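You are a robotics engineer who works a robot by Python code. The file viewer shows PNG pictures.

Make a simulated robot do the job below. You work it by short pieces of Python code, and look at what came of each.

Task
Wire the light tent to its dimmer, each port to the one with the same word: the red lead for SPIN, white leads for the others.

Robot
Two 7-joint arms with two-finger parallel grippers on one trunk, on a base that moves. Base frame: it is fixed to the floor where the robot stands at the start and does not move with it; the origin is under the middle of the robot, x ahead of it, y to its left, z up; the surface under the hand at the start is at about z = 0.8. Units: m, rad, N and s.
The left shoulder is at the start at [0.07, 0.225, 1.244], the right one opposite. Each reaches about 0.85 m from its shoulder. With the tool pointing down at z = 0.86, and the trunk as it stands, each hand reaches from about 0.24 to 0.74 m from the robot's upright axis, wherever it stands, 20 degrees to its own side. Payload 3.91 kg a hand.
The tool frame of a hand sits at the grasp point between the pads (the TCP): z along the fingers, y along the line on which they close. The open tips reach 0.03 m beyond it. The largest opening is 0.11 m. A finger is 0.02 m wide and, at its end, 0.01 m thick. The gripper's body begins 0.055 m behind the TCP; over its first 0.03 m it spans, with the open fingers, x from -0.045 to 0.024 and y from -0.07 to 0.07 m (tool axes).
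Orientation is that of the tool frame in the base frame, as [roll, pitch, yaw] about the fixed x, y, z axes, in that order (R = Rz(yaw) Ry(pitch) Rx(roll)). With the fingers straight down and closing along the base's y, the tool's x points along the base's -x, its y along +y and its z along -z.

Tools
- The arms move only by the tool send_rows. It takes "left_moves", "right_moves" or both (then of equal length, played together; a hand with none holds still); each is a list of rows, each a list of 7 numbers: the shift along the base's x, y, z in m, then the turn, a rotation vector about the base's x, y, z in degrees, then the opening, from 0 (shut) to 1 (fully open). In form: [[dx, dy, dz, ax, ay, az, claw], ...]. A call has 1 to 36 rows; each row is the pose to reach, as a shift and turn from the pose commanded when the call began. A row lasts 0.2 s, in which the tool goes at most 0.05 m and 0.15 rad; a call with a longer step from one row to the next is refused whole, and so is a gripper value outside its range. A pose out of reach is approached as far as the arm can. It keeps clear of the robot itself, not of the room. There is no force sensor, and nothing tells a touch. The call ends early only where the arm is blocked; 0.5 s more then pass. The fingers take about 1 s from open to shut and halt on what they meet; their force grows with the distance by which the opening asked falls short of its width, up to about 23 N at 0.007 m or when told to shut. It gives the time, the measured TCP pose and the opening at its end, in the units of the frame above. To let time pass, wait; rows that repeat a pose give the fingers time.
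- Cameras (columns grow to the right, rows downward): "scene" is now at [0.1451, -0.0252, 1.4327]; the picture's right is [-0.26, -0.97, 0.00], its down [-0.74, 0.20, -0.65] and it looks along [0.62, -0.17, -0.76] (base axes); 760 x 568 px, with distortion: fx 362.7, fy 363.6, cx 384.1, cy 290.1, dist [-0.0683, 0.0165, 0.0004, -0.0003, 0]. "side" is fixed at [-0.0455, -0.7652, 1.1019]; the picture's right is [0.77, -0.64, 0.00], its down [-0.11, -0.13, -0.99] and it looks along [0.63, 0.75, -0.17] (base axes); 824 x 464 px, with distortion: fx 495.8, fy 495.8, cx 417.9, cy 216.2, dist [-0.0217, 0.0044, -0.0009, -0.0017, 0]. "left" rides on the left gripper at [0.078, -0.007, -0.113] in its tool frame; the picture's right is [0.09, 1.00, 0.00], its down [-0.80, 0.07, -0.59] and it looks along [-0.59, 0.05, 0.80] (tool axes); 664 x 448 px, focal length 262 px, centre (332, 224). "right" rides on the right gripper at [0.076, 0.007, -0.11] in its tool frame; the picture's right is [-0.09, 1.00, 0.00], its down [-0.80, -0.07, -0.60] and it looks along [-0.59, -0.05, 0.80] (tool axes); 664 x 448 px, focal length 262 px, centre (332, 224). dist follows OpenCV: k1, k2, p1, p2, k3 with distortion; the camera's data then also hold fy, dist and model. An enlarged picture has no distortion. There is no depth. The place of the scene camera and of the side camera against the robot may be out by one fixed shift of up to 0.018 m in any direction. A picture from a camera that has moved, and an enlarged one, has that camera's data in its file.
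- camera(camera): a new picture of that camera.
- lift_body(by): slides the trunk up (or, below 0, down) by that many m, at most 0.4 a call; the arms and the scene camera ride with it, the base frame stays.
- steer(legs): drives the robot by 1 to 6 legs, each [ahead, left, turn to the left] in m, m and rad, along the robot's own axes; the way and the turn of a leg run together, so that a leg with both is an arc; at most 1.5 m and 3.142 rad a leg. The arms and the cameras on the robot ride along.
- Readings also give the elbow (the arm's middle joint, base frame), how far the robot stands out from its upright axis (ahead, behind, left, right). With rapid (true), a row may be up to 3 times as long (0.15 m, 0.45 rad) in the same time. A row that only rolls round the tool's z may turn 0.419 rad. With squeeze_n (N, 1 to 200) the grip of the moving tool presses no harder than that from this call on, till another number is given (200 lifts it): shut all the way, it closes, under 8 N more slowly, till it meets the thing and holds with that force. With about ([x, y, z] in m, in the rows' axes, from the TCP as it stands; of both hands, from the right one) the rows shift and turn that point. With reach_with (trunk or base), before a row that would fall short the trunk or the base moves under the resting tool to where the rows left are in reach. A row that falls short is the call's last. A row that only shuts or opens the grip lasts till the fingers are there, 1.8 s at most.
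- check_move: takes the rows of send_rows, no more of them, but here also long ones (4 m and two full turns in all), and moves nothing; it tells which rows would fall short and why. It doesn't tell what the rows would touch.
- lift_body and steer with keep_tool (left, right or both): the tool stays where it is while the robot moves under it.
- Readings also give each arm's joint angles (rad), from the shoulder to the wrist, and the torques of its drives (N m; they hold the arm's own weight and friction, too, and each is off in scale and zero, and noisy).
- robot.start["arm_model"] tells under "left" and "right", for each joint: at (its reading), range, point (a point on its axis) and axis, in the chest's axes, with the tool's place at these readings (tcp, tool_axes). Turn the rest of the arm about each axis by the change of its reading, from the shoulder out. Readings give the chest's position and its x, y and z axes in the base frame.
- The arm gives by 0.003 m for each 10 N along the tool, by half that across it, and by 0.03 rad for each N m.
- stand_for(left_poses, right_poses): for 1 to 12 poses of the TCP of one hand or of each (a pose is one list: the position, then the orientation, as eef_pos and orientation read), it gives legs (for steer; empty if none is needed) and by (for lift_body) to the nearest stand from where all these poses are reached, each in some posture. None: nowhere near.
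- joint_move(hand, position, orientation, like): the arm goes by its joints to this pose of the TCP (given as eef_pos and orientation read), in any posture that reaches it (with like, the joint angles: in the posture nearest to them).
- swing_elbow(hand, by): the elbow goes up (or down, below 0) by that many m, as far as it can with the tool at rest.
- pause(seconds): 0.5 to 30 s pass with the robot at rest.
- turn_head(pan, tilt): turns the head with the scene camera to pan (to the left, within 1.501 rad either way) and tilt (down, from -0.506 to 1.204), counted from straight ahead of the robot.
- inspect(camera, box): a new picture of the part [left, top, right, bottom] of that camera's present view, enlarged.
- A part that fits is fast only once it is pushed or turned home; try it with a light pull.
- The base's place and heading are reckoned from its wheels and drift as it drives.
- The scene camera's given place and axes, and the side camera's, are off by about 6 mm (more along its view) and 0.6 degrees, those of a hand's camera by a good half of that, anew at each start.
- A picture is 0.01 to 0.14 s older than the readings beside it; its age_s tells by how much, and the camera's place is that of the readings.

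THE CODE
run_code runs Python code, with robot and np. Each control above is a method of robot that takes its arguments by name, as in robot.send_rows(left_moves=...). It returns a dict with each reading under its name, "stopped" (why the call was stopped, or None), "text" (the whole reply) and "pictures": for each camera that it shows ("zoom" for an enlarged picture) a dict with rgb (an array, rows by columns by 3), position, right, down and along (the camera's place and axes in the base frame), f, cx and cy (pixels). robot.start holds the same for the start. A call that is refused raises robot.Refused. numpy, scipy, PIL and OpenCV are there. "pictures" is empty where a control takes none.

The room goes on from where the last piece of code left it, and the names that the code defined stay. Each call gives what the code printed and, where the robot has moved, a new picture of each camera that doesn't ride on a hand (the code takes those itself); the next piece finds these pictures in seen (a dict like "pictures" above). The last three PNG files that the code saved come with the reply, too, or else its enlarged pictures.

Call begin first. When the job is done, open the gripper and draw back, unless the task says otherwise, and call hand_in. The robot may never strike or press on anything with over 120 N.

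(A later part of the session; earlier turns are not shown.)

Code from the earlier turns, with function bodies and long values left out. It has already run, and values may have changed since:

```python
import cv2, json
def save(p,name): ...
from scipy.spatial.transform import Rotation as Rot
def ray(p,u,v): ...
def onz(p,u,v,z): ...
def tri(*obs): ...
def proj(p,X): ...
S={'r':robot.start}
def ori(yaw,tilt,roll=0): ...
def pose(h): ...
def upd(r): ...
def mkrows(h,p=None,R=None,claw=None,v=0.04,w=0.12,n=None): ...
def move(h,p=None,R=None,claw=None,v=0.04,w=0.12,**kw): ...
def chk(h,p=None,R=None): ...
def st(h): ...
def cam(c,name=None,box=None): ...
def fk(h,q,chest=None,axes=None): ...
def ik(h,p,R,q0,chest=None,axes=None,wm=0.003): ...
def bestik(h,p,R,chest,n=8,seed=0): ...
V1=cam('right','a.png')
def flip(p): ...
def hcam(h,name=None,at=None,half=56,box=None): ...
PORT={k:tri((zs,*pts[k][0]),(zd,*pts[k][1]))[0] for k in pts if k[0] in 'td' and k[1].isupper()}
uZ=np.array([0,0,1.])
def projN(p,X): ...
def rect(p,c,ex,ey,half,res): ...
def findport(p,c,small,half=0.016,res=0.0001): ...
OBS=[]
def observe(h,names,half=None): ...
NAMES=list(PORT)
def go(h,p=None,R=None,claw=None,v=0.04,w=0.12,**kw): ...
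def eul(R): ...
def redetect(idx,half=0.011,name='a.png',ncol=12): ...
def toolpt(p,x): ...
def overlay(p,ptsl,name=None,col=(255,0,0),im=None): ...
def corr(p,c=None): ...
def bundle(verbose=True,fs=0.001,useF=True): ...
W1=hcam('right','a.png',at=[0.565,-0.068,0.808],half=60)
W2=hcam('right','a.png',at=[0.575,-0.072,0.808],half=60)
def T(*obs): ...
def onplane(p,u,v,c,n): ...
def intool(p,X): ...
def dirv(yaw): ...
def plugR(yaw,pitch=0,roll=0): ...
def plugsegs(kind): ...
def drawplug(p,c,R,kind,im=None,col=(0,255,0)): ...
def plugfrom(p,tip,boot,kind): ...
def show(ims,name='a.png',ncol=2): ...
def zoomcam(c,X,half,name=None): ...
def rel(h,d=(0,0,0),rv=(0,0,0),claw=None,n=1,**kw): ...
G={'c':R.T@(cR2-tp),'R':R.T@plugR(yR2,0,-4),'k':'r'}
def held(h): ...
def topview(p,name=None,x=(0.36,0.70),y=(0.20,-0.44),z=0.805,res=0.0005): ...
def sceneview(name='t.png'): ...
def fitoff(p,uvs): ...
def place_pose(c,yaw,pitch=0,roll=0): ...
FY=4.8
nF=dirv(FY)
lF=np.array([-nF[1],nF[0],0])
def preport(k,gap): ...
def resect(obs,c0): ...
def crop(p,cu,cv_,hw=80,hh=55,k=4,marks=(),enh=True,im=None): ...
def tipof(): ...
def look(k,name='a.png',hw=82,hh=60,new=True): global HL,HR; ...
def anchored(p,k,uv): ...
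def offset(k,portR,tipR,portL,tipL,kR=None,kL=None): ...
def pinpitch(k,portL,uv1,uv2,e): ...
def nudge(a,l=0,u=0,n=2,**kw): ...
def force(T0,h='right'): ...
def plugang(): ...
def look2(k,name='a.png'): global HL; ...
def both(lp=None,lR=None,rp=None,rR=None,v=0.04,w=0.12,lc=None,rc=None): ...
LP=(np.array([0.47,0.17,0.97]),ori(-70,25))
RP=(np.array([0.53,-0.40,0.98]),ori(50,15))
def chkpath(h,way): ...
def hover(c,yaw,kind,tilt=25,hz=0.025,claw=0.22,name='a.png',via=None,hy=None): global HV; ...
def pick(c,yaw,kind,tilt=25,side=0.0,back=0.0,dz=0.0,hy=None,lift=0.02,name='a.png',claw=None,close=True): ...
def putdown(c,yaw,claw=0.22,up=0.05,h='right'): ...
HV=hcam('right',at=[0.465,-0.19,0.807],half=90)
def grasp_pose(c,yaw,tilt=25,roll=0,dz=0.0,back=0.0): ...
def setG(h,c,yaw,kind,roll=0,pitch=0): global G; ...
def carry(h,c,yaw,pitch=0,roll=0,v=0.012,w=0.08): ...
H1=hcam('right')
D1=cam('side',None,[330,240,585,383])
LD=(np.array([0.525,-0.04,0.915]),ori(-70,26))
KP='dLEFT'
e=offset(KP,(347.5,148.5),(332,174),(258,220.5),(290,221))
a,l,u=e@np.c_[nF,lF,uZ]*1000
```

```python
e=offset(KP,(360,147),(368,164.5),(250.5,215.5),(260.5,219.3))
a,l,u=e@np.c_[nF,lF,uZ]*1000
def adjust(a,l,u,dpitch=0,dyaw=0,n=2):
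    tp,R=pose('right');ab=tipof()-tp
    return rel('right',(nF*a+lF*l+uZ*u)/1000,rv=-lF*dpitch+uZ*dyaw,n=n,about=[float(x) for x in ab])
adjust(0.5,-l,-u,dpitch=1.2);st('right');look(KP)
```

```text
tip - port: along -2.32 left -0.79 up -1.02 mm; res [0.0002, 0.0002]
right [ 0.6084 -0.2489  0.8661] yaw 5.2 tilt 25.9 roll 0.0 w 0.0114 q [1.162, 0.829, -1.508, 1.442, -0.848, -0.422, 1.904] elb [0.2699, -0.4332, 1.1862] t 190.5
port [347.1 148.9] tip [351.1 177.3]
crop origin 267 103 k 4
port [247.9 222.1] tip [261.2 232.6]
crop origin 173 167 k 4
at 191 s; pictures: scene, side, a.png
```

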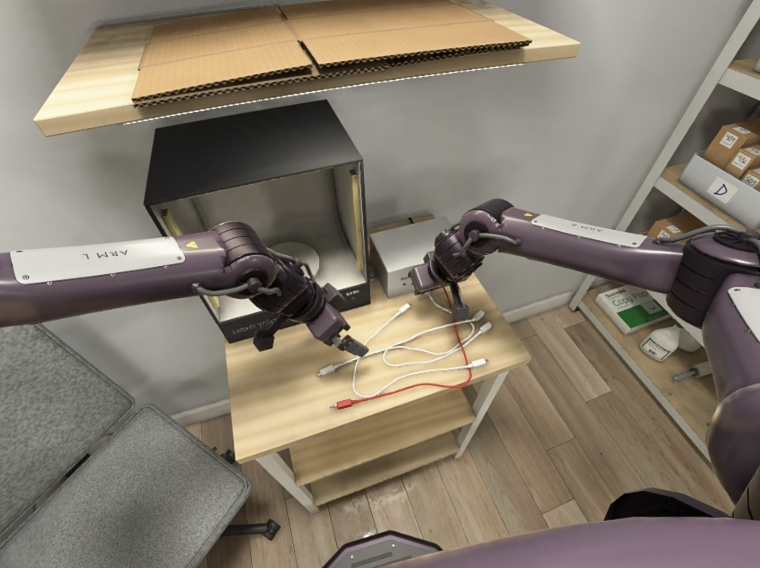

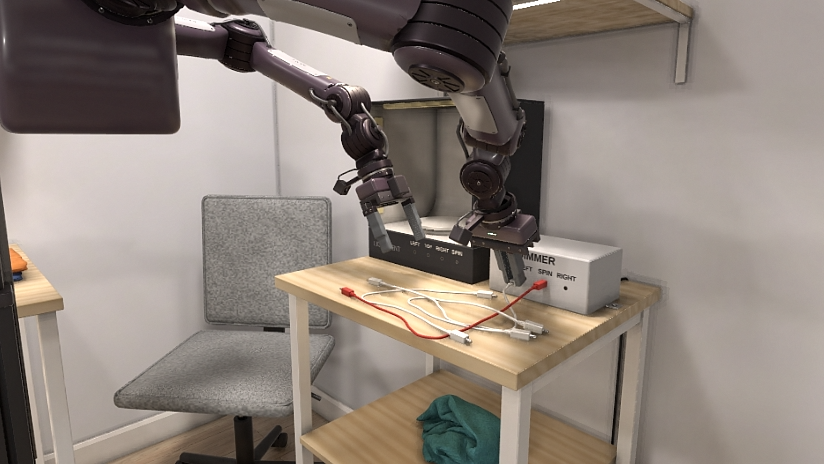

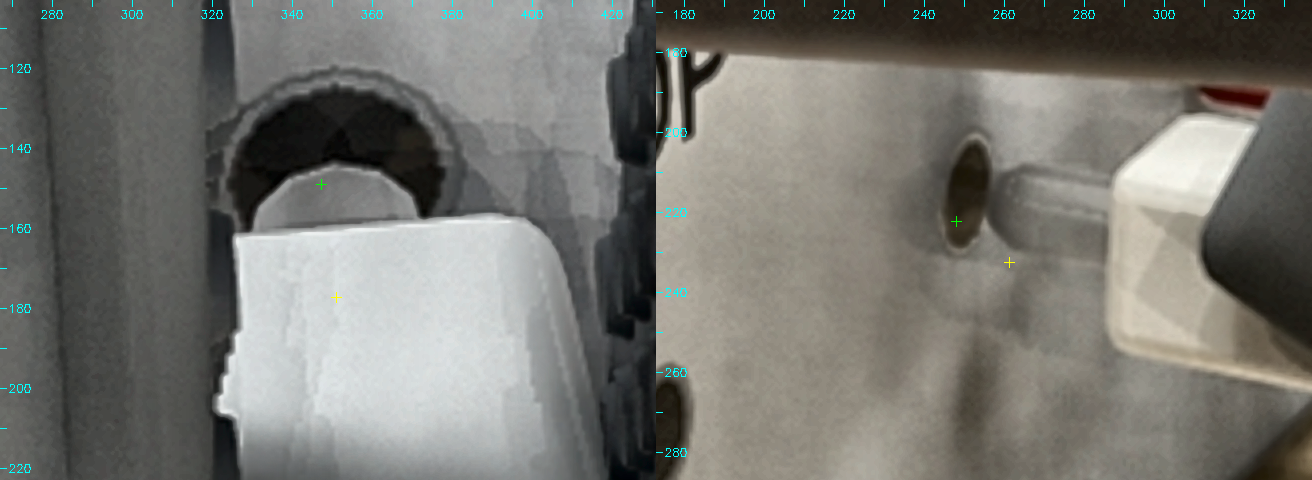

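```python
e=offset(KP,(351,147),(351,159),(250.7,215.3),(258.3,218))
a,l,u=e@np.c_[nF,lF,uZ]*1000
T0=np.array(S['r']['right_joint torques'])
nudge(0.8,-l,-u,n=1);nudge(-a+3,0,0,n=3);force(T0);look(KP)
```

```text
tip - port: along -2.10 left 0.17 up -0.38 mm; res [0.0001, 0.0001]
dT [ 3.7   0.12  1.76 -0.81  0.77 -0.33  0.02] F(along,left,up) [ 2.  -0.8  3.5] tip [-0.2  1.  -0.8]
port [346.5 145.1] tip [338.6 152. ]
crop origin 261 89 k 4
port [248. 220.] tip [247.2 224.6]
crop origin 166 162 k 4
at 192 s; pictures: scene, side, a.png
```

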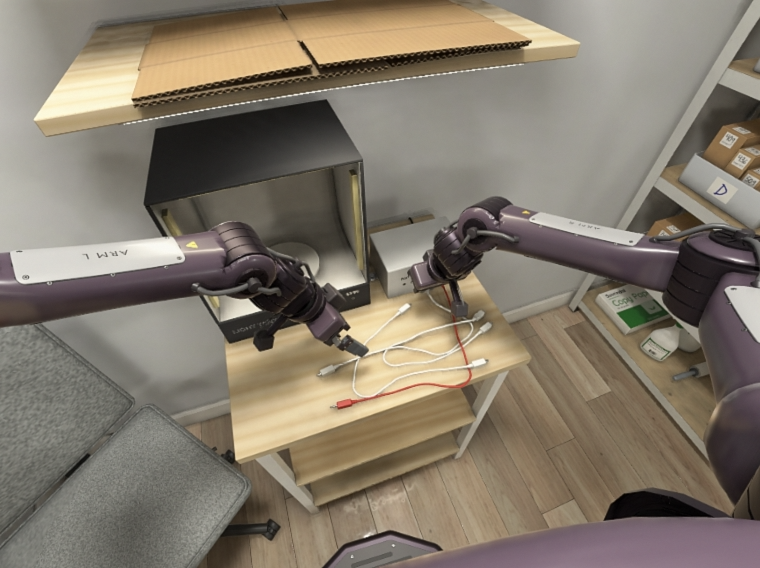

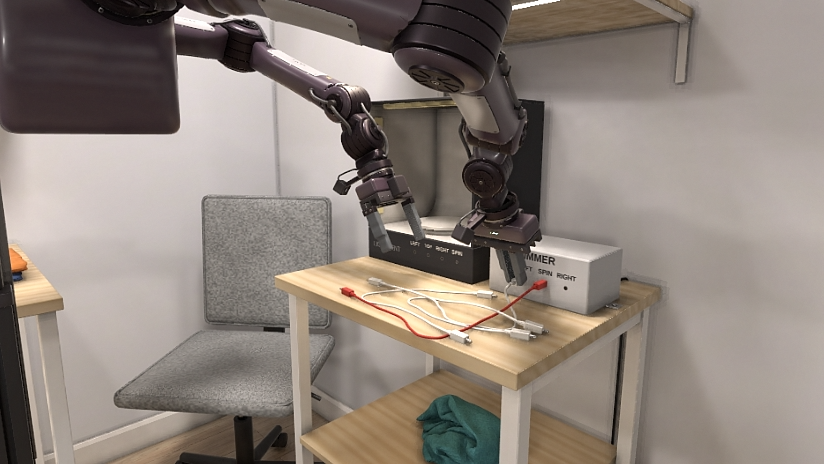

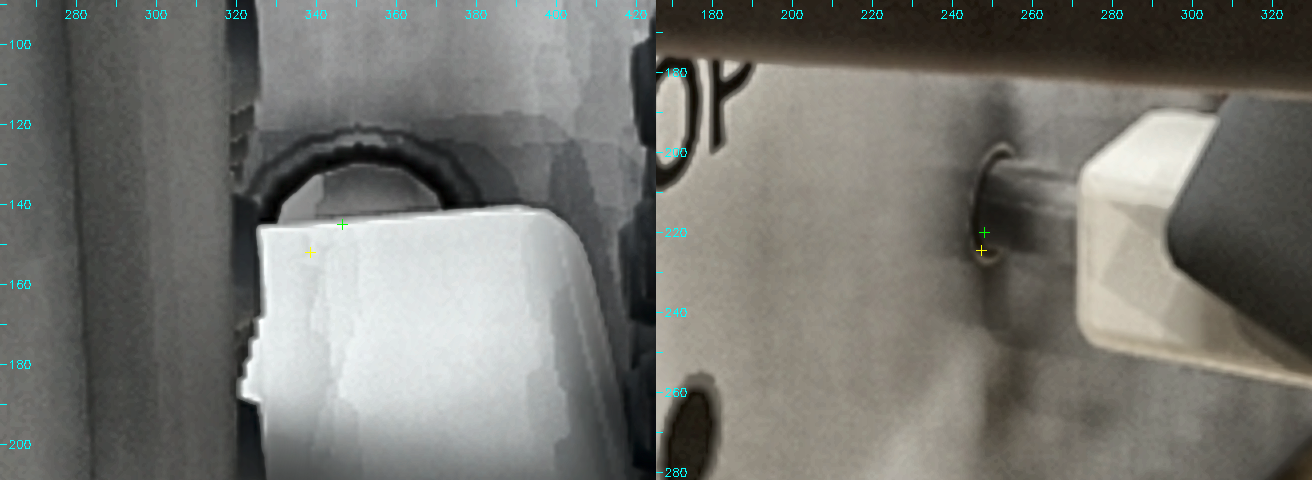

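```python
def force(T0,h='right',quiet=False):
    r=S['r'];p,R,P,A=fk(h,r[h+'_joint angles']);c=p+R@np.array([0,0,0.03])
    J=np.array([np.cross(A[i],c-P[i]) for i in range(7)]);dT=np.array(r[h+'_joint torques'])-T0
    W=1/np.array([1,1,0.6,0.6,0.15,0.15,0.1]);F=np.linalg.lstsq(J*W[:,None],dT*W,rcond=None)[0]@np.c_[nF,lF,uZ]
    print('F(along,left,up)',F.round(1),'tip',((tipof()-PORT[KP])@np.c_[nF,lF,uZ]*1000).round(1));return F
def side_shot(k,hw=110,hh=55,k_=3):
    p=hcam('left',at=PORT[k]-nF*0.012,half=56);q=corr(p);m=proj(q,PORT[k]-nF*0.004)
    return crop(p,*m,hw=hw,hh=hh,k=k_,enh=False,marks=[(proj(q,PORT[kk]),(0,255,0)) for kk in NAMES]+[(proj(q,PORT[k]+lF*0.0055+uZ*s_*0.005),(255,255,0)) for s_ in(-1,1)])
ims=[]
for d in(3,3,2.5,2):
    nudge(d,0,0,n=2);F=force(T0);ims.append(side_shot(KP))
    if F[0]>16: break
show(ims,'a.png')
```

```text
F(along,left,up) [6.3 0.7 2.3] tip [ 1.2  0.6 -0.8]
crop origin 157 168 k 3
F(along,left,up) [10.9  0.7  0.9] tip [ 2.9 -0.2 -0.9]
crop origin 156 167 k 3
F(along,left,up) [11.1  1.1 -3.4] tip [ 6.9  0.8 -1.1]
crop origin 153 168 k 3
F(along,left,up) [14.3  0.6 -3.7] tip [ 7.   0.9 -1.1]
crop origin 154 168 k 3
at 194 s; pictures: scene, side, a.png
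```

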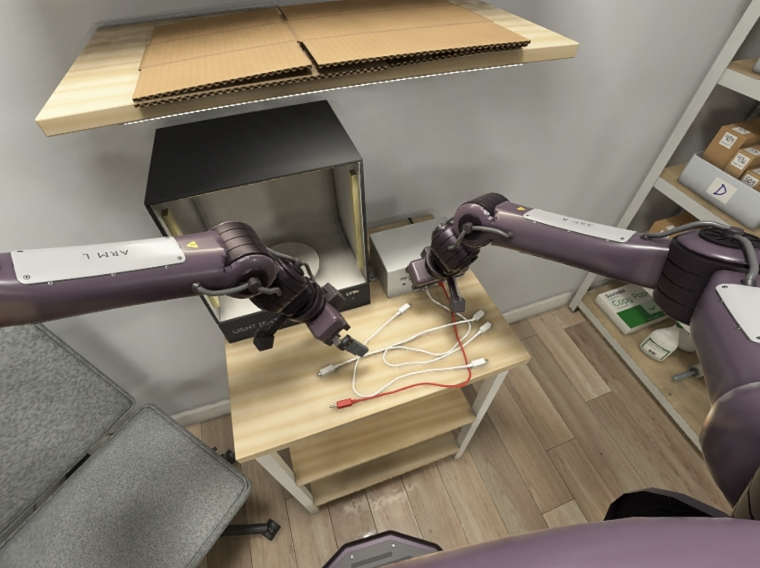

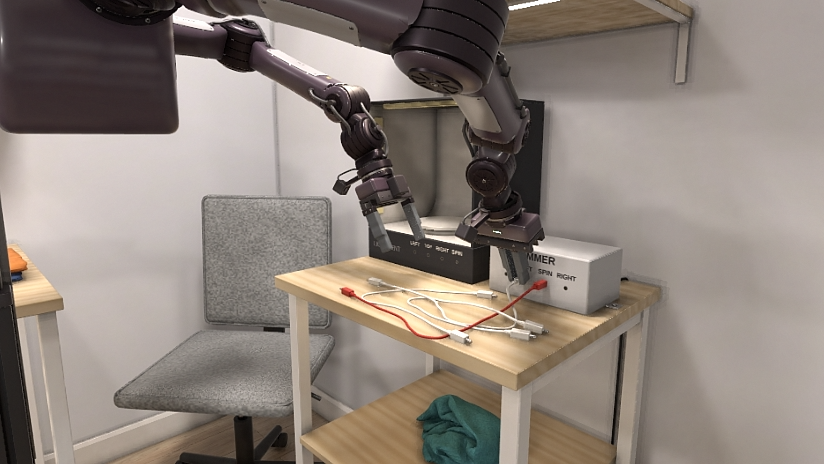

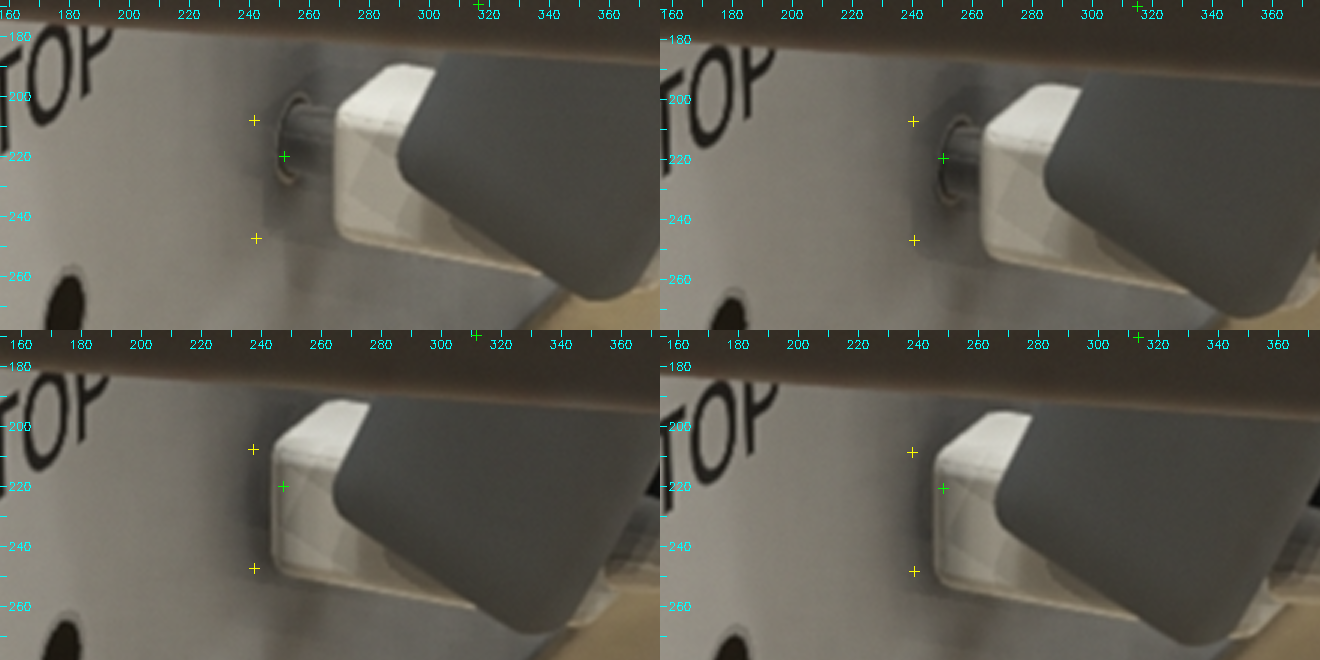

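```python
ims=[]
nudge(1.5,0,0,n=2);F=force(T0);ims.append(side_shot(KP,hh=65))
nudge(-4.5,0,0,n=2);F=force(T0)
rel('right',claw=0.21)
rel('right',-nF*0.012+uZ*0.03,n=4);st('right');ims.append(side_shot(KP,hh=65))
show(ims,'a.png')
go('right',[0.57,-0.27,0.94],ori(5,25))
both(*LP,*RP)
sceneview('b.png');cam('side','c.png',[345,250,585,385]);
```

```text
F(along,left,up) [16.1  1.1 -2.5] tip [ 7.1  1.  -1. ]
crop origin 152 158 k 3
F(along,left,up) [8.1 0.5 0.5] tip [ 7.1  1.  -1. ]
right [ 0.6081 -0.2487  0.8975] yaw 4.8 tilt 26.1 roll -0.0 w 0.0227 q [1.194, 0.852, -1.459, 1.489, -0.934, -0.431, 1.939] elb [0.2703, -0.4389, 1.197] t 197.8
crop origin 155 159 k 3
at 201 s; pictures: scene, side, a.png, b.png, c.png
```

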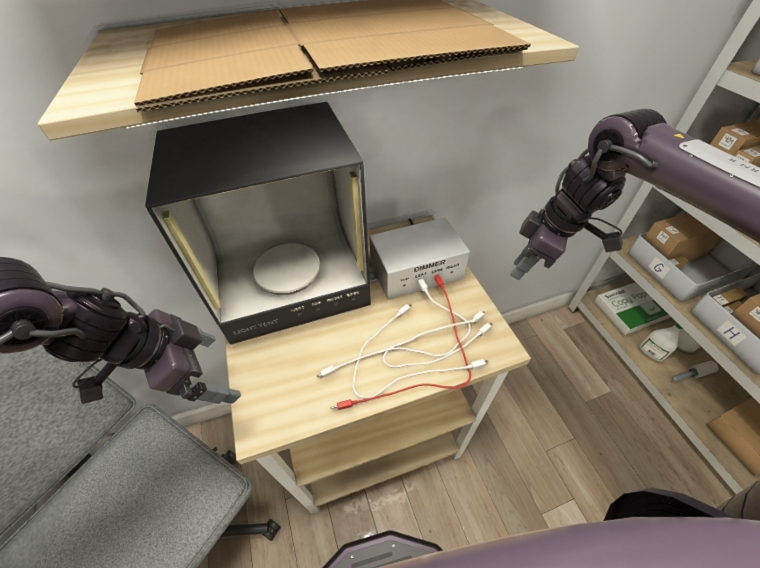

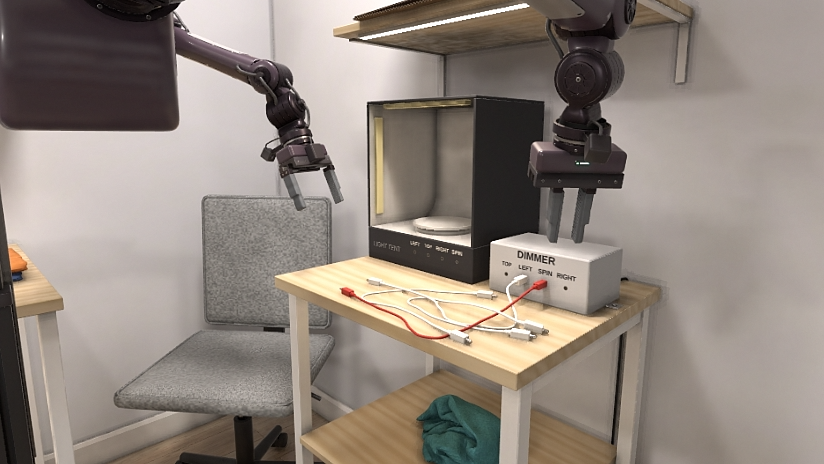

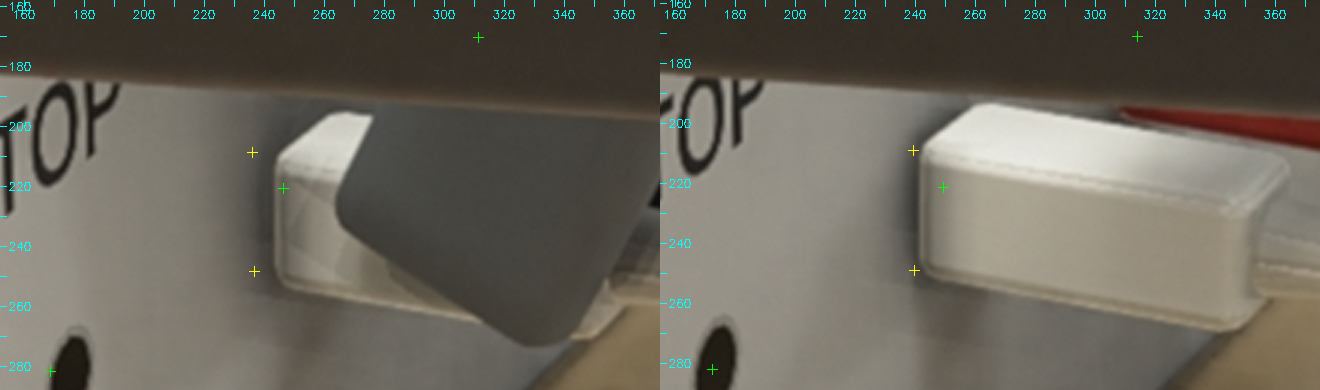

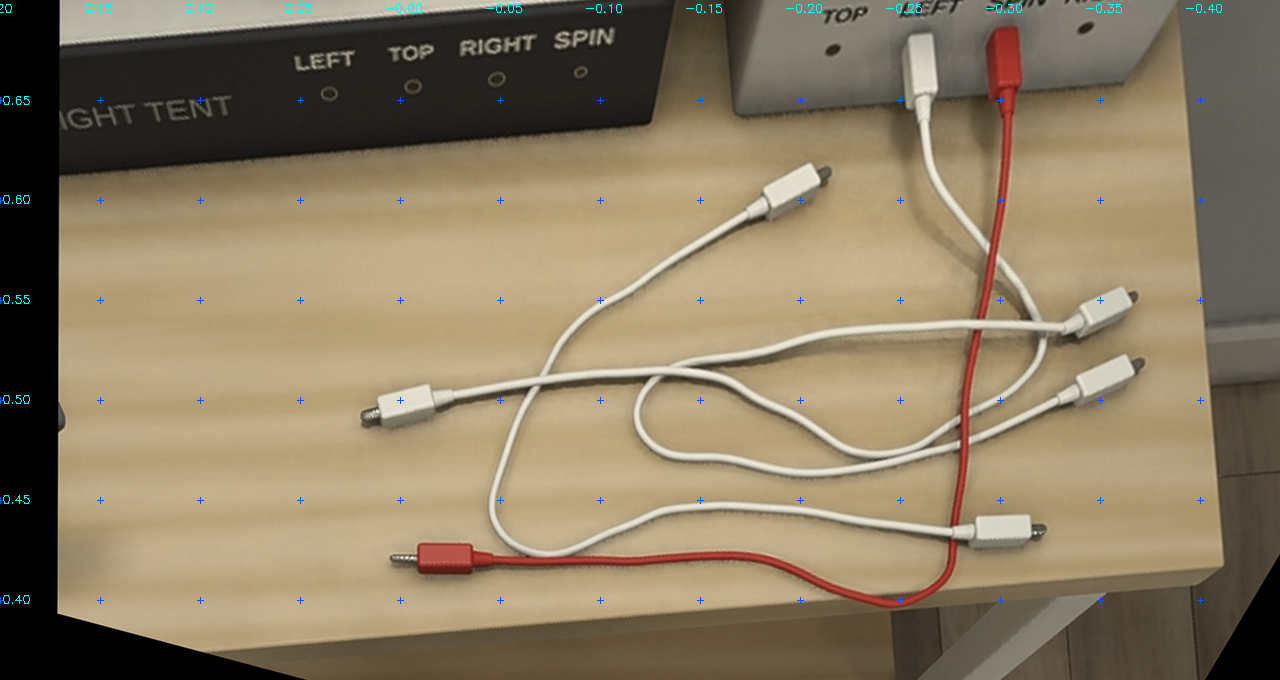

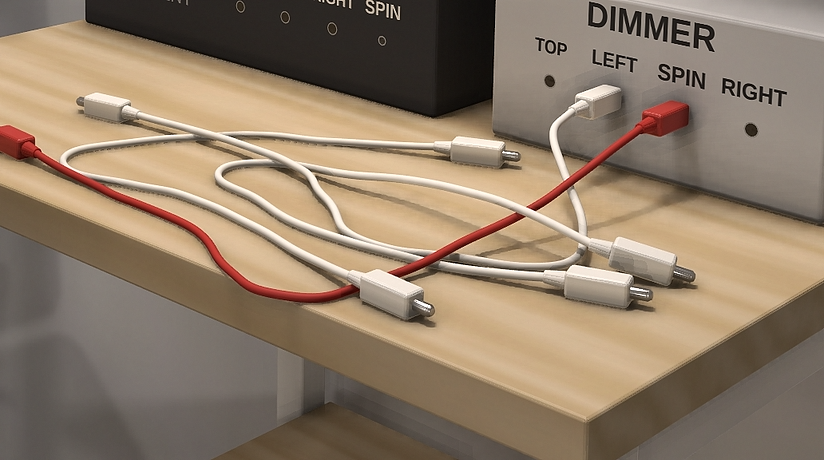

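```python
O0=PORT['tSPIN'].copy();O0[2]=0
def fc(X): X=np.atleast_2d(X)-O0;return np.c_[X@nF,X@lF,X[:,2]]
BOX={'dimmer':([0,-0.279,0.8],[0.11,-0.079,0.895]),'tentbase':([0,-0.04,0.8],[0.28,0.28,0.882]),'tentR':([0,-0.04,0.8],[0.28,-0.022,1.16]),'tentL':([0,0.262,0.8],[0.28,0.28,1.16]),'tentT':([0,-0.04,1.13],[0.28,0.28,1.16])}
def boxpts(x,y,z,n=7): return np.array([[a,b,c] for a in np.linspace(*x,n) for b in np.linspace(*y,2*n) for c in np.linspace(*z,4)])
HP=np.vstack([boxpts((-0.045,0.024),(-0.064,0.064),(-0.085,-0.055)),boxpts((-0.045,0.03),(-0.055,0.055),(-0.12,-0.085)),boxpts((-0.045,0.045),(-0.045,0.045),(-0.22,-0.12)),boxpts((0.06,0.115),(-0.015,0.035),(-0.155,-0.10))])
def clear(p,R):
    X=fc(p+HP@R.T);out={}
    for k,(lo,hi) in BOX.items():
        d=np.maximum(np.array(lo)-X,X-np.array(hi));out[k]=round(float(np.min(np.where((d>0).any(1),np.linalg.norm(np.maximum(d,0),axis=1),d.max(1))))*1000)
    return out
for y,tl in[(-58,25),(-45,25),(-35,25),(-30,25),(-40,32),(-35,32),(-45,35)]:
    gp,gR=grasp_pose([0.602,-0.194],y,tilt=tl)
    print(y,tl,clear(gp,gR),chkpath('right',[([0.55,-0.24,0.92],ori(0,25)),(gp+[0,0,0.04],gR),(gp,gR)])[:90])
```

```text
-58 25 {'dimmer': 5, 'tentbase': 3, 'tentR': 2, 'tentL': 210, 'tentT': 84} right hand would fall short: row 2 (row 2: joint 5, 7 at its end (1 is at the shoulder); s
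-45 25 {'dimmer': 9, 'tentbase': 12, 'tentR': 9, 'tentL': 244, 'tentT': 92} every row is in reach
-35 25 {'dimmer': 13, 'tentbase': 18, 'tentR': 12, 'tentL': 269, 'tentT': 100} every row is in reach
-30 25 {'dimmer': 17, 'tentbase': 20, 'tentR': 13, 'tentL': 281, 'tentT': 104} every row is in reach
-40 32 {'dimmer': 21, 'tentbase': 18, 'tentR': 11, 'tentL': 251, 'tentT': 115} every row is in reach
-35 32 {'dimmer': 24, 'tentbase': 21, 'tentR': 12, 'tentL': 265, 'tentT': 121} every row is in reach
-45 35 {'dimmer': 21, 'tentbase': 15, 'tentR': 9, 'tentL': 235, 'tentT': 119} every row is in reach
at 201 s; pictures: scene, side
```

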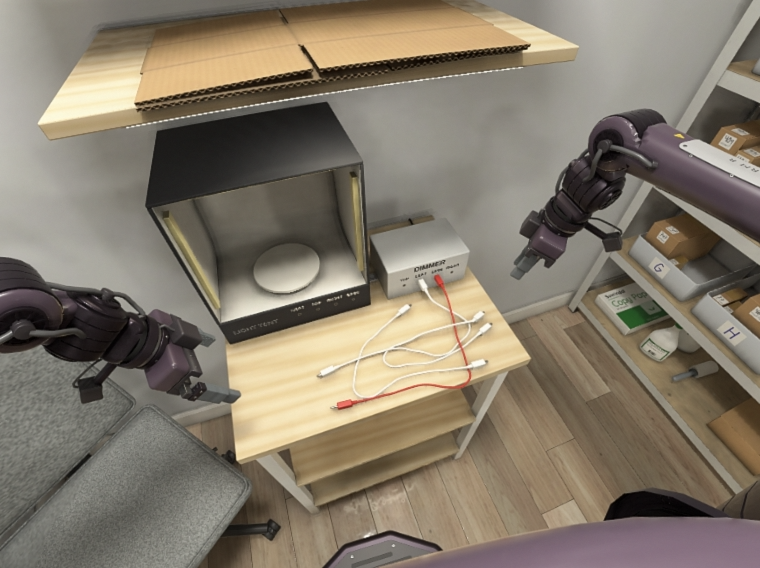

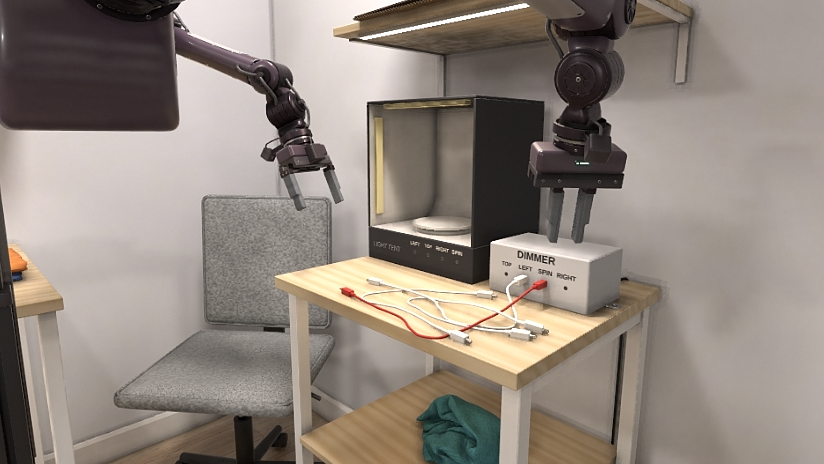

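```python
def go(h,p=None,R=None,claw=None,v=0.04,w=0.12,minc=2,**kw):
    rows=mkrows(h,p,R,claw,v,w)
    if len(rows)>36: rows=mkrows(h,p,R,claw,n=36)
    p0,Rc=pose(h)
    for rw in rows:
        cl=clear(p0+np.array(rw[:3]),Rot.from_rotvec(rw[3:6],degrees=True).as_matrix()@Rc)
        if min(cl.values())<minc: raise RuntimeError('clearance %s'%cl)
    t=robot.check_move(**{h+'_moves':rows})['text']
    if 'every row is in reach' not in t: raise RuntimeError(t)
    return move(h,p,R,claw,v,w,**kw)
hover([0.602,-0.194],-58,'w',tilt=26,hy=-38,claw=0.33,via=([0.55,-0.24,0.92],ori(0,25)))
```

```text
right [ 0.5916 -0.1838  0.8581] yaw -38.2 tilt 26.2 roll -0.2 w 0.0359 q [1.152, 0.466, -1.459, 1.255, -1.265, -0.775, 2.915] elb [0.3256, -0.3437, 1.161] t 206.1
at 206 s; pictures: scene, side, a.png
```

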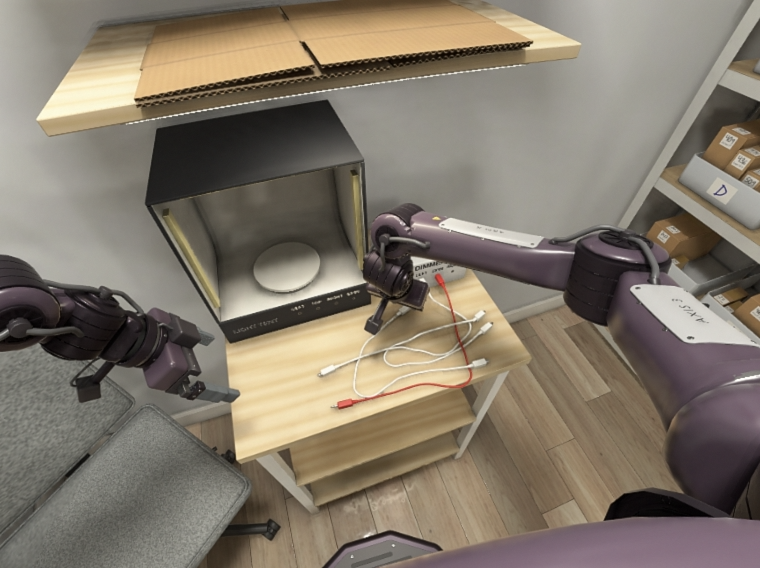

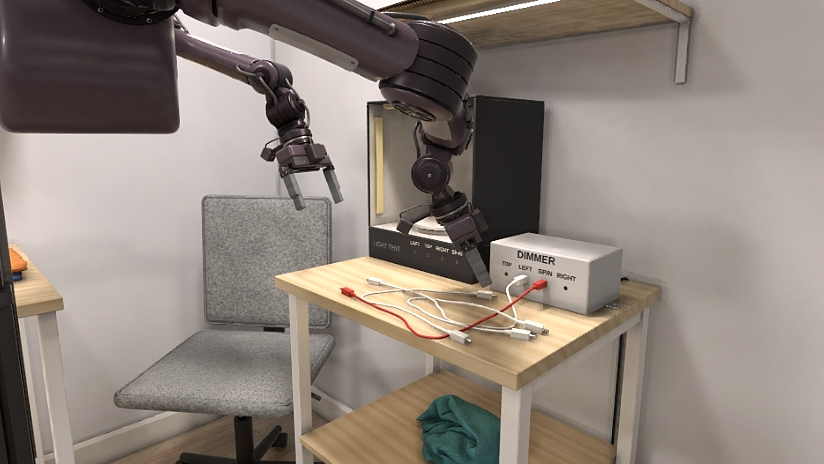

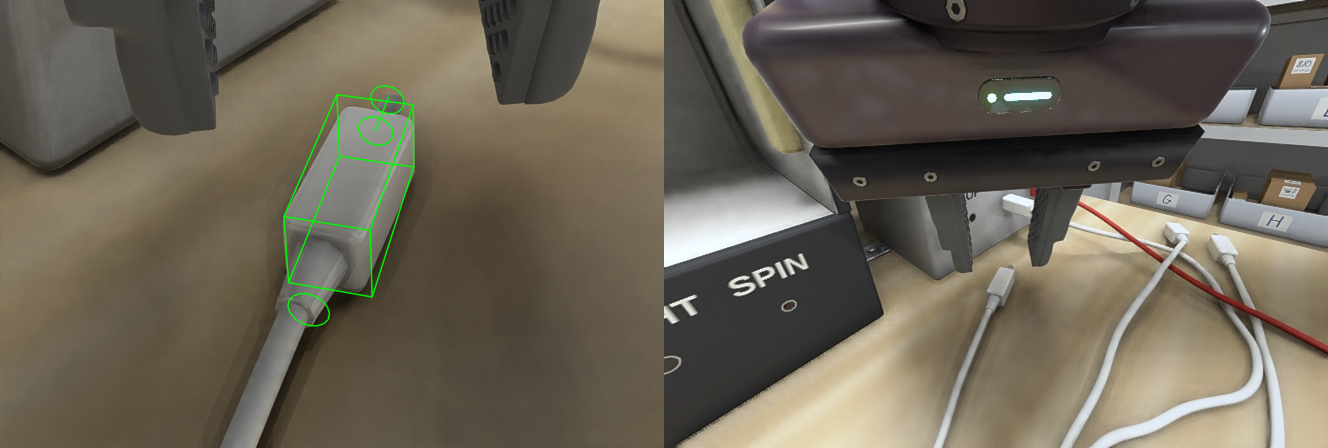

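```python
c,yaw=plugfrom(HV,(392,104),(295,307),'w')
pick(c,yaw,'w',tilt=26,hy=-39,back=0.001,lift=0.03,dz=-0.0003)
```

```text
centre [ 0.6017 -0.193   0.807 ] yaw -61.6 len 0.0451
right [ 0.5903 -0.185   0.8345] yaw -38.6 tilt 26.0 roll -0.3 w 0.0359 q [1.059, 0.456, -1.381, 1.21, -1.203, -0.846, 2.819] elb [0.3134, -0.3369, 1.1399] t 208.8
{'c': array([-0.0003,  0.    ,  0.031 ]), 'R': array([[-0.901 ,  0.    , -0.4337],
       [ 0.    ,  1.    ,  0.    ],
       [ 0.4337,  0.    , -0.901 ]]), 'k': 'w'}
right [ 0.5888 -0.186   0.8631] yaw -38.6 tilt 25.8 roll 0.2 w 0.011 q [1.084, 0.476, -1.33, 1.265, -1.307, -0.852, 2.878] elb [0.318, -0.3457, 1.1464] t 211.7
at 212 s; pictures: scene, side, a.png
```

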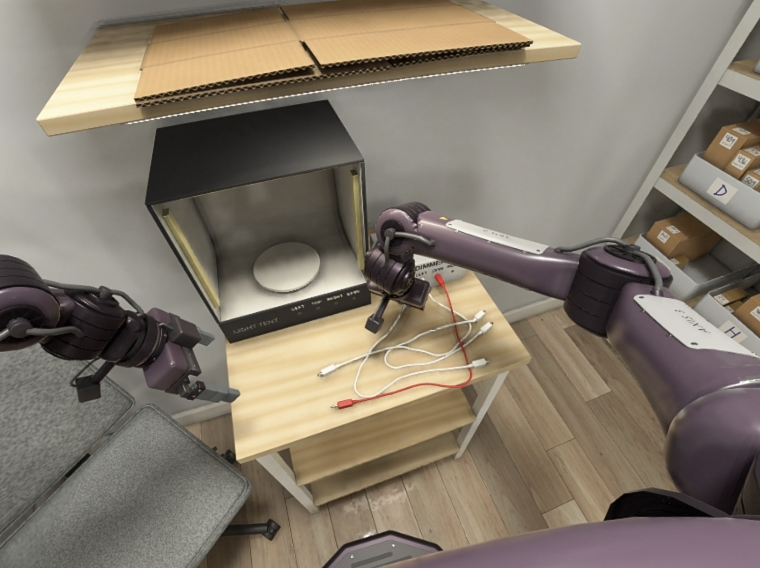

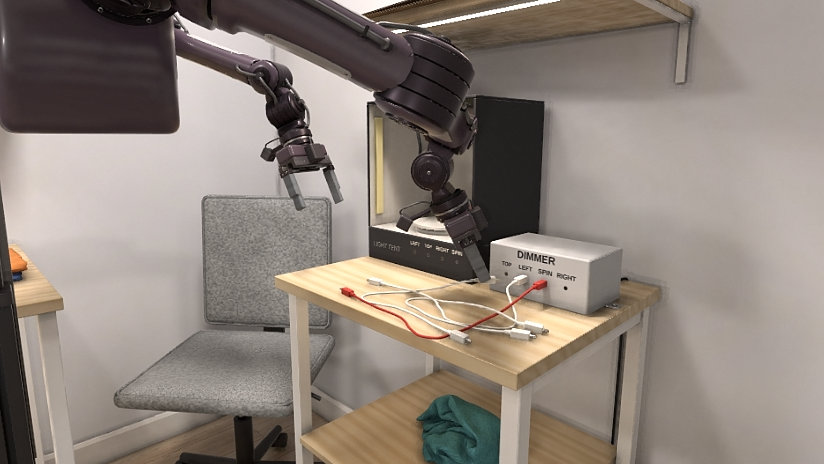

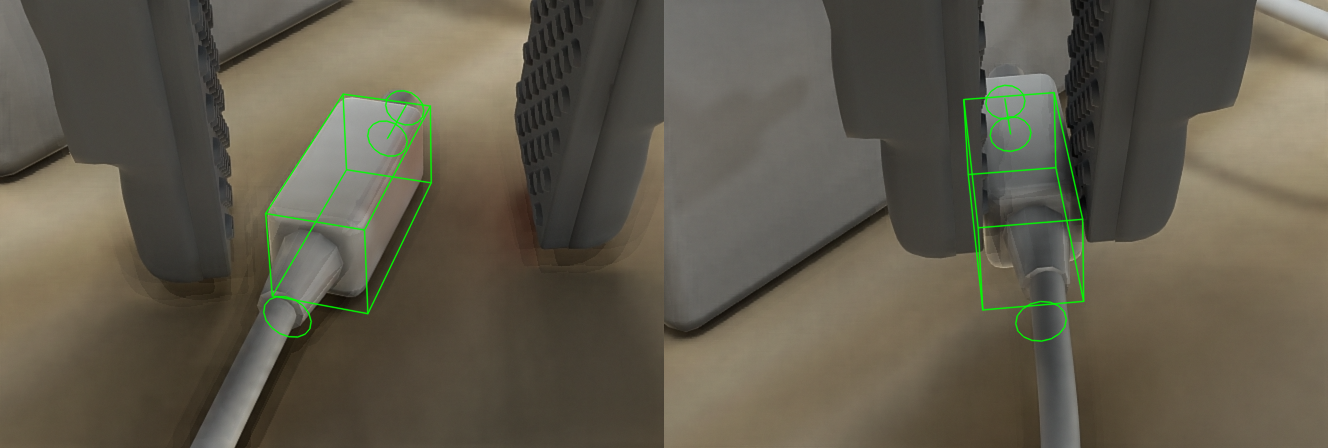

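```python
old=S['r']
r=robot.camera(camera='right');print(list(r.keys()))
p=r['pictures']['right'];tp,R=pose('right');print(R.T@(np.array(p['position'])-tp), R.T@p['along'])
print(r.get('right_eef_pos'),old['right_eef_pos'])
for P_ in(V1,W1,W2,HV,HR): print(P_['R'].T@(np.array(P_['position'])-P_['tcp']),P_['R'].T@P_['along'])
```

```text
['stopped', 'text', 'taken', 'pictures']
[ 0.0743  0.0062 -0.1112] [-0.593  -0.0543  0.8034]
None [0.5888, -0.186, 0.8631]
Traceback (most recent call last):
  File "code76", line 6, in <module>
    for P_ in(V1,W1,W2,HV,HR): print(P_['R'].T@(np.array(P_['position'])-P_['tcp']),P_['R'].T@P_['along'])
                                     ~~^^^^^
KeyError: 'R'
at 212 s; pictures: none, as the robot has not moved
```

```python
print(r['text'],r['taken'])
seenk=set()
for P_ in [o['p'] for o in OBS if o['h']=='right']+[W1,W2,HV,HR,H1]:
    k=tuple(P_['tcp'])
    if k in seenk: continue
    seenk.add(k);print(P_['R'].T@(np.array(P_['position'])-P_['tcp']),P_['R'].T@P_['along'],P_['age_s'])
r=upd(robot.pause(seconds=0.5));st('right')
p=cam('right');tp,R=pose('right');print(R.T@(np.array(p['position'])-tp), R.T@p['along'])
```

```text
taken 
[ 0.0767  0.0062 -0.1121] [-0.5921 -0.0526  0.8042] 0.098
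[ 0.0752  0.0068 -0.1095] [-0.5926 -0.0527  0.8037] 0.098
[ 0.0746  0.0064 -0.1107] [-0.5925 -0.0518  0.8038] 0.098
[ 0.0777  0.0069 -0.1121] [-0.5915 -0.0548  0.8043] 0.098
[ 0.0762  0.0051 -0.1108] [-0.5914 -0.0555  0.8045] 0.099
[ 0.0754  0.0062 -0.111 ] [-0.5931 -0.0515  0.8035] 0.067
[ 0.0764  0.0062 -0.1121] [-0.5909 -0.0511  0.8052] 0.084
[ 0.0775  0.0051 -0.1107] [-0.5939 -0.0508  0.8029] 0.068
[ 0.0756  0.0056 -0.1112] [-0.5921 -0.0515  0.8042] 0.068
[ 0.0774  0.0066 -0.1113] [-0.5919 -0.0511  0.8044] 0.085
[ 0.0782  0.0059 -0.1106] [-0.5924 -0.0552  0.8038] 0.068
[ 0.0759  0.007  -0.1108] [-0.5914 -0.0545  0.8045] 0.069
[ 0.0757  0.0073 -0.1118] [-0.5891 -0.0498  0.8065] 0.087
[ 0.0771  0.0062 -0.1122] [-0.5913 -0.0544  0.8046] 0.086
[ 0.0755  0.0053 -0.1118] [-0.5933 -0.0537  0.8031] 0.086
[ 0.0749  0.0047 -0.1102] [-0.5918 -0.0503  0.8045] 0.077
[ 0.0766  0.0048 -0.1105] [-0.5936 -0.0515  0.803 ] 0.075
[ 0.0762  0.0056 -0.1128] [-0.5901 -0.0539  0.8056] 0.09
right [ 0.5885 -0.1861  0.8634] yaw -38.6 tilt 25.8 roll 0.2 w 0.011 q [1.082, 0.476, -1.328, 1.267, -1.309, -0.852, 2.88] elb [0.318, -0.3457, 1.1464] t 212.3
[ 0.0738  0.0064 -0.1105] [-0.5929 -0.0551  0.8035]
at 212 s; pictures: scene, side
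```

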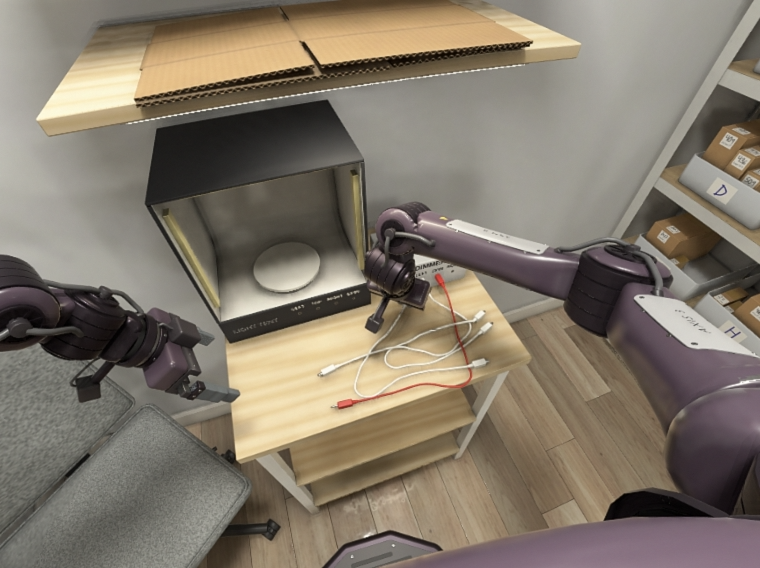

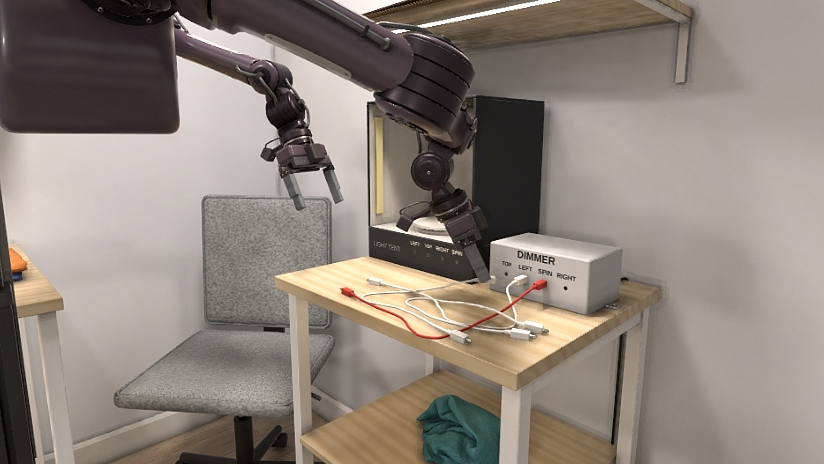

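```python
G['c']=np.array([-0.0013,0,0.0306])
carry('right',[0.582,-0.15,0.842],-25)
carry('right',[0.592,-0.075,0.845],-8);st('right')
H1=hcam('right');D1=cam('side',None,[300,240,555,383]);show([H1,D1],'b.png');sceneview('a.png');
```

```text
right [ 0.5781 -0.0737  0.8729] yaw -7.9 tilt 25.7 roll 0.0 w 0.011 q [1.107, 0.393, -1.403, 1.375, -1.152, -0.789, 2.454] elb [0.3248, -0.3235, 1.1462] t 215.1
at 215 s; pictures: scene, side, b.png, a.png
```

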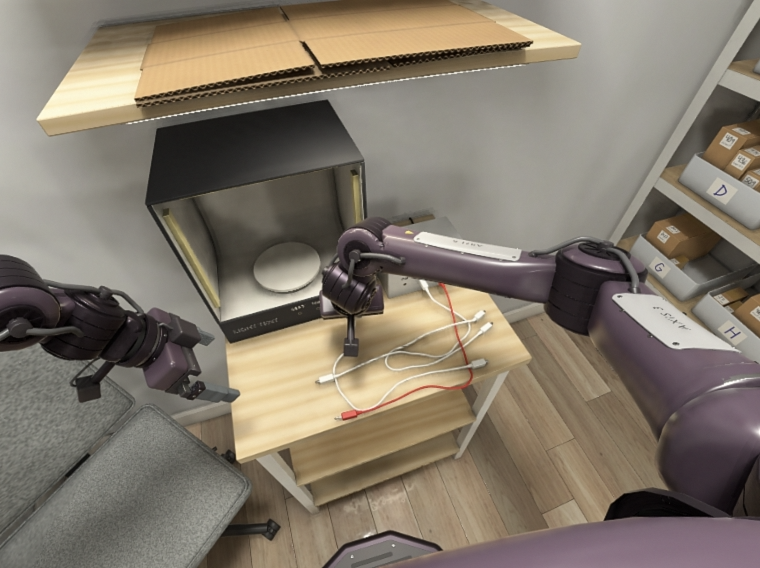

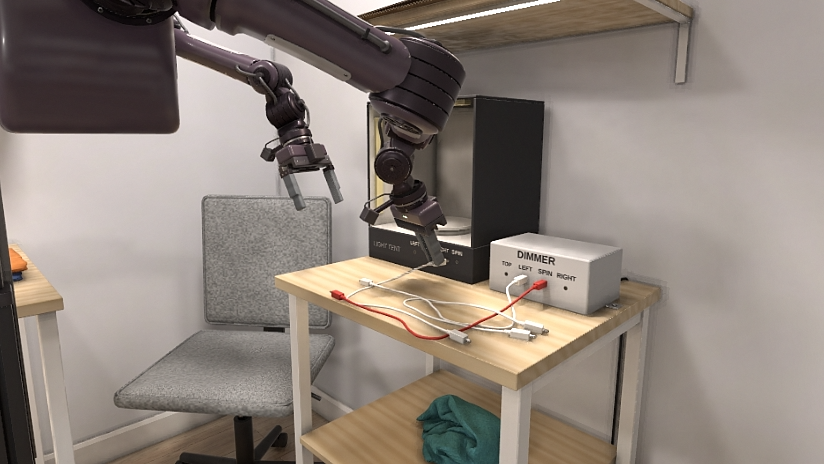

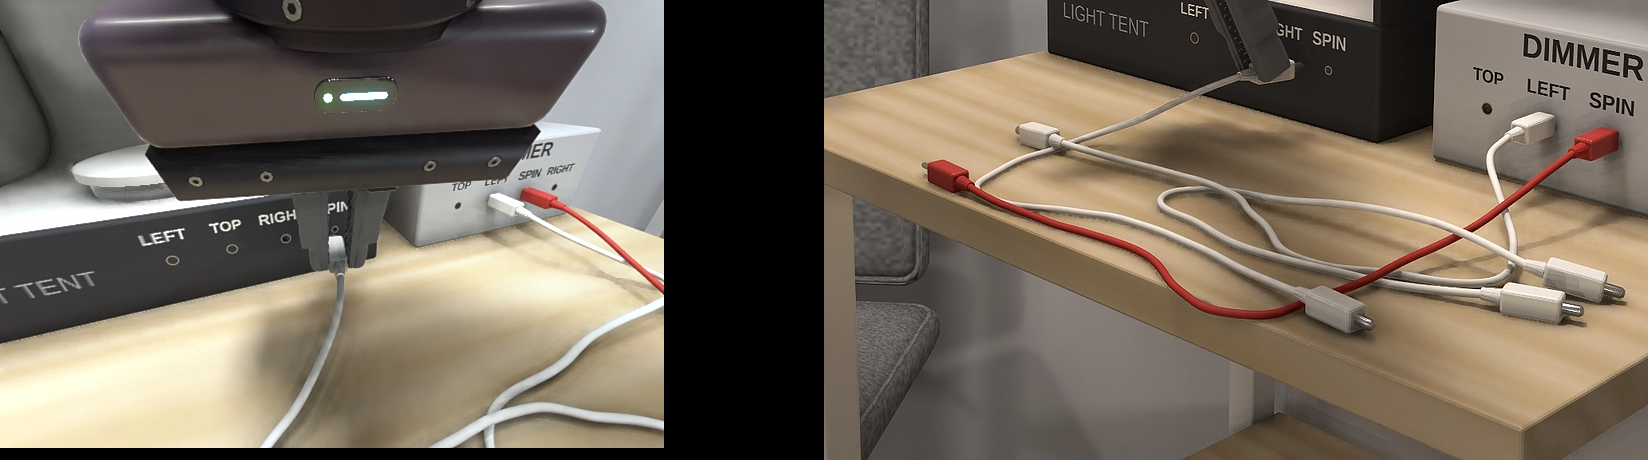

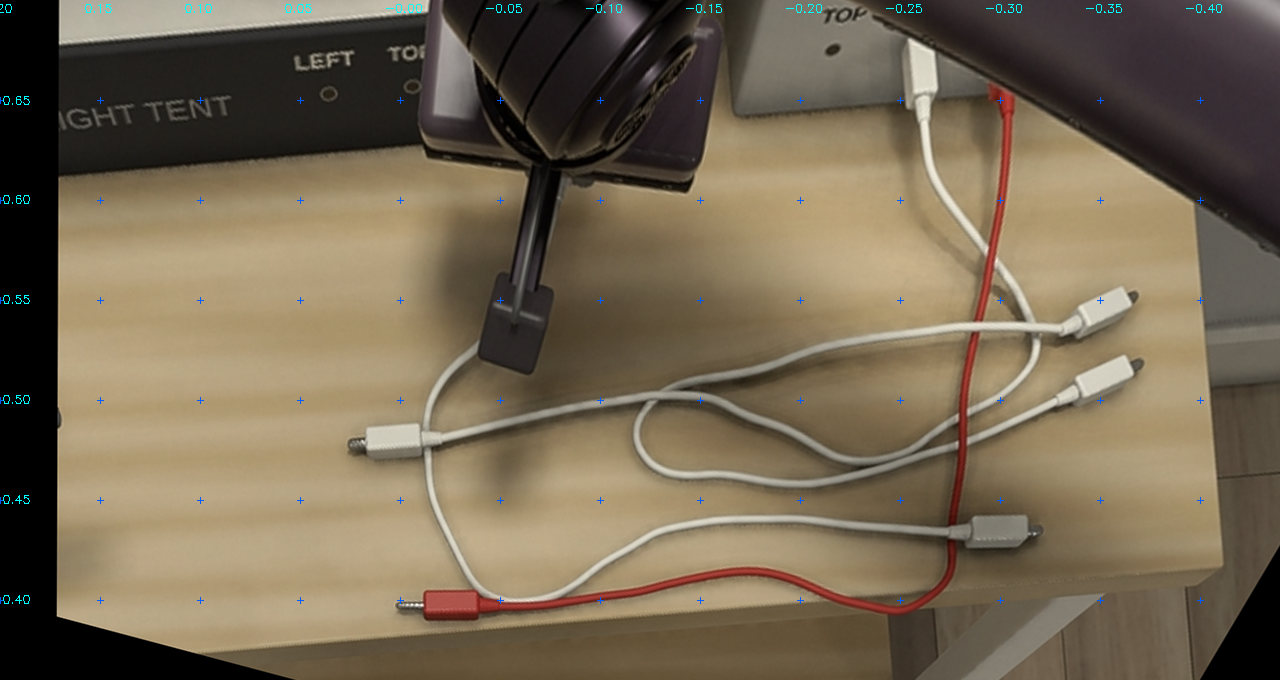

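```python
def redplug():
    im,p=sceneview('t.png');x0,y0,res=0.70,0.20,0.0005
    r_,g_,b_=[im[...,i].astype(int) for i in range(3)]
    m=((r_>100)&(r_>2*g_)&(r_>2*b_)).astype(np.uint8);m[:,700:]=0
    m=cv2.erode(m,np.ones((15,15),np.uint8));ys,xs=np.nonzero(m)
    return (round(x0-ys.mean()*res,4),round(y0-xs.mean()*res,4)) if len(xs) else None
print(redplug())
for c,y in[([0.601,-0.07,0.852],5),([0.601,-0.05,0.852],8),([0.60,-0.03,0.85],8),([0.597,-0.011,0.847],6)]:
    carry('right',c,y,v=0.008);rp=redplug();print(c,rp)
    if rp is None or rp[0]<0.392: break
st('right')
```

```text
None
[0.601, -0.07, 0.852] None
right [ 0.5866 -0.0708  0.8789] yaw 5.1 tilt 25.6 roll 0.2 w 0.011 q [1.159, 0.447, -1.461, 1.407, -1.049, -0.654, 2.211] elb [0.3272, -0.3345, 1.164] t 216.5
at 216 s; pictures: scene, side, t.png
```

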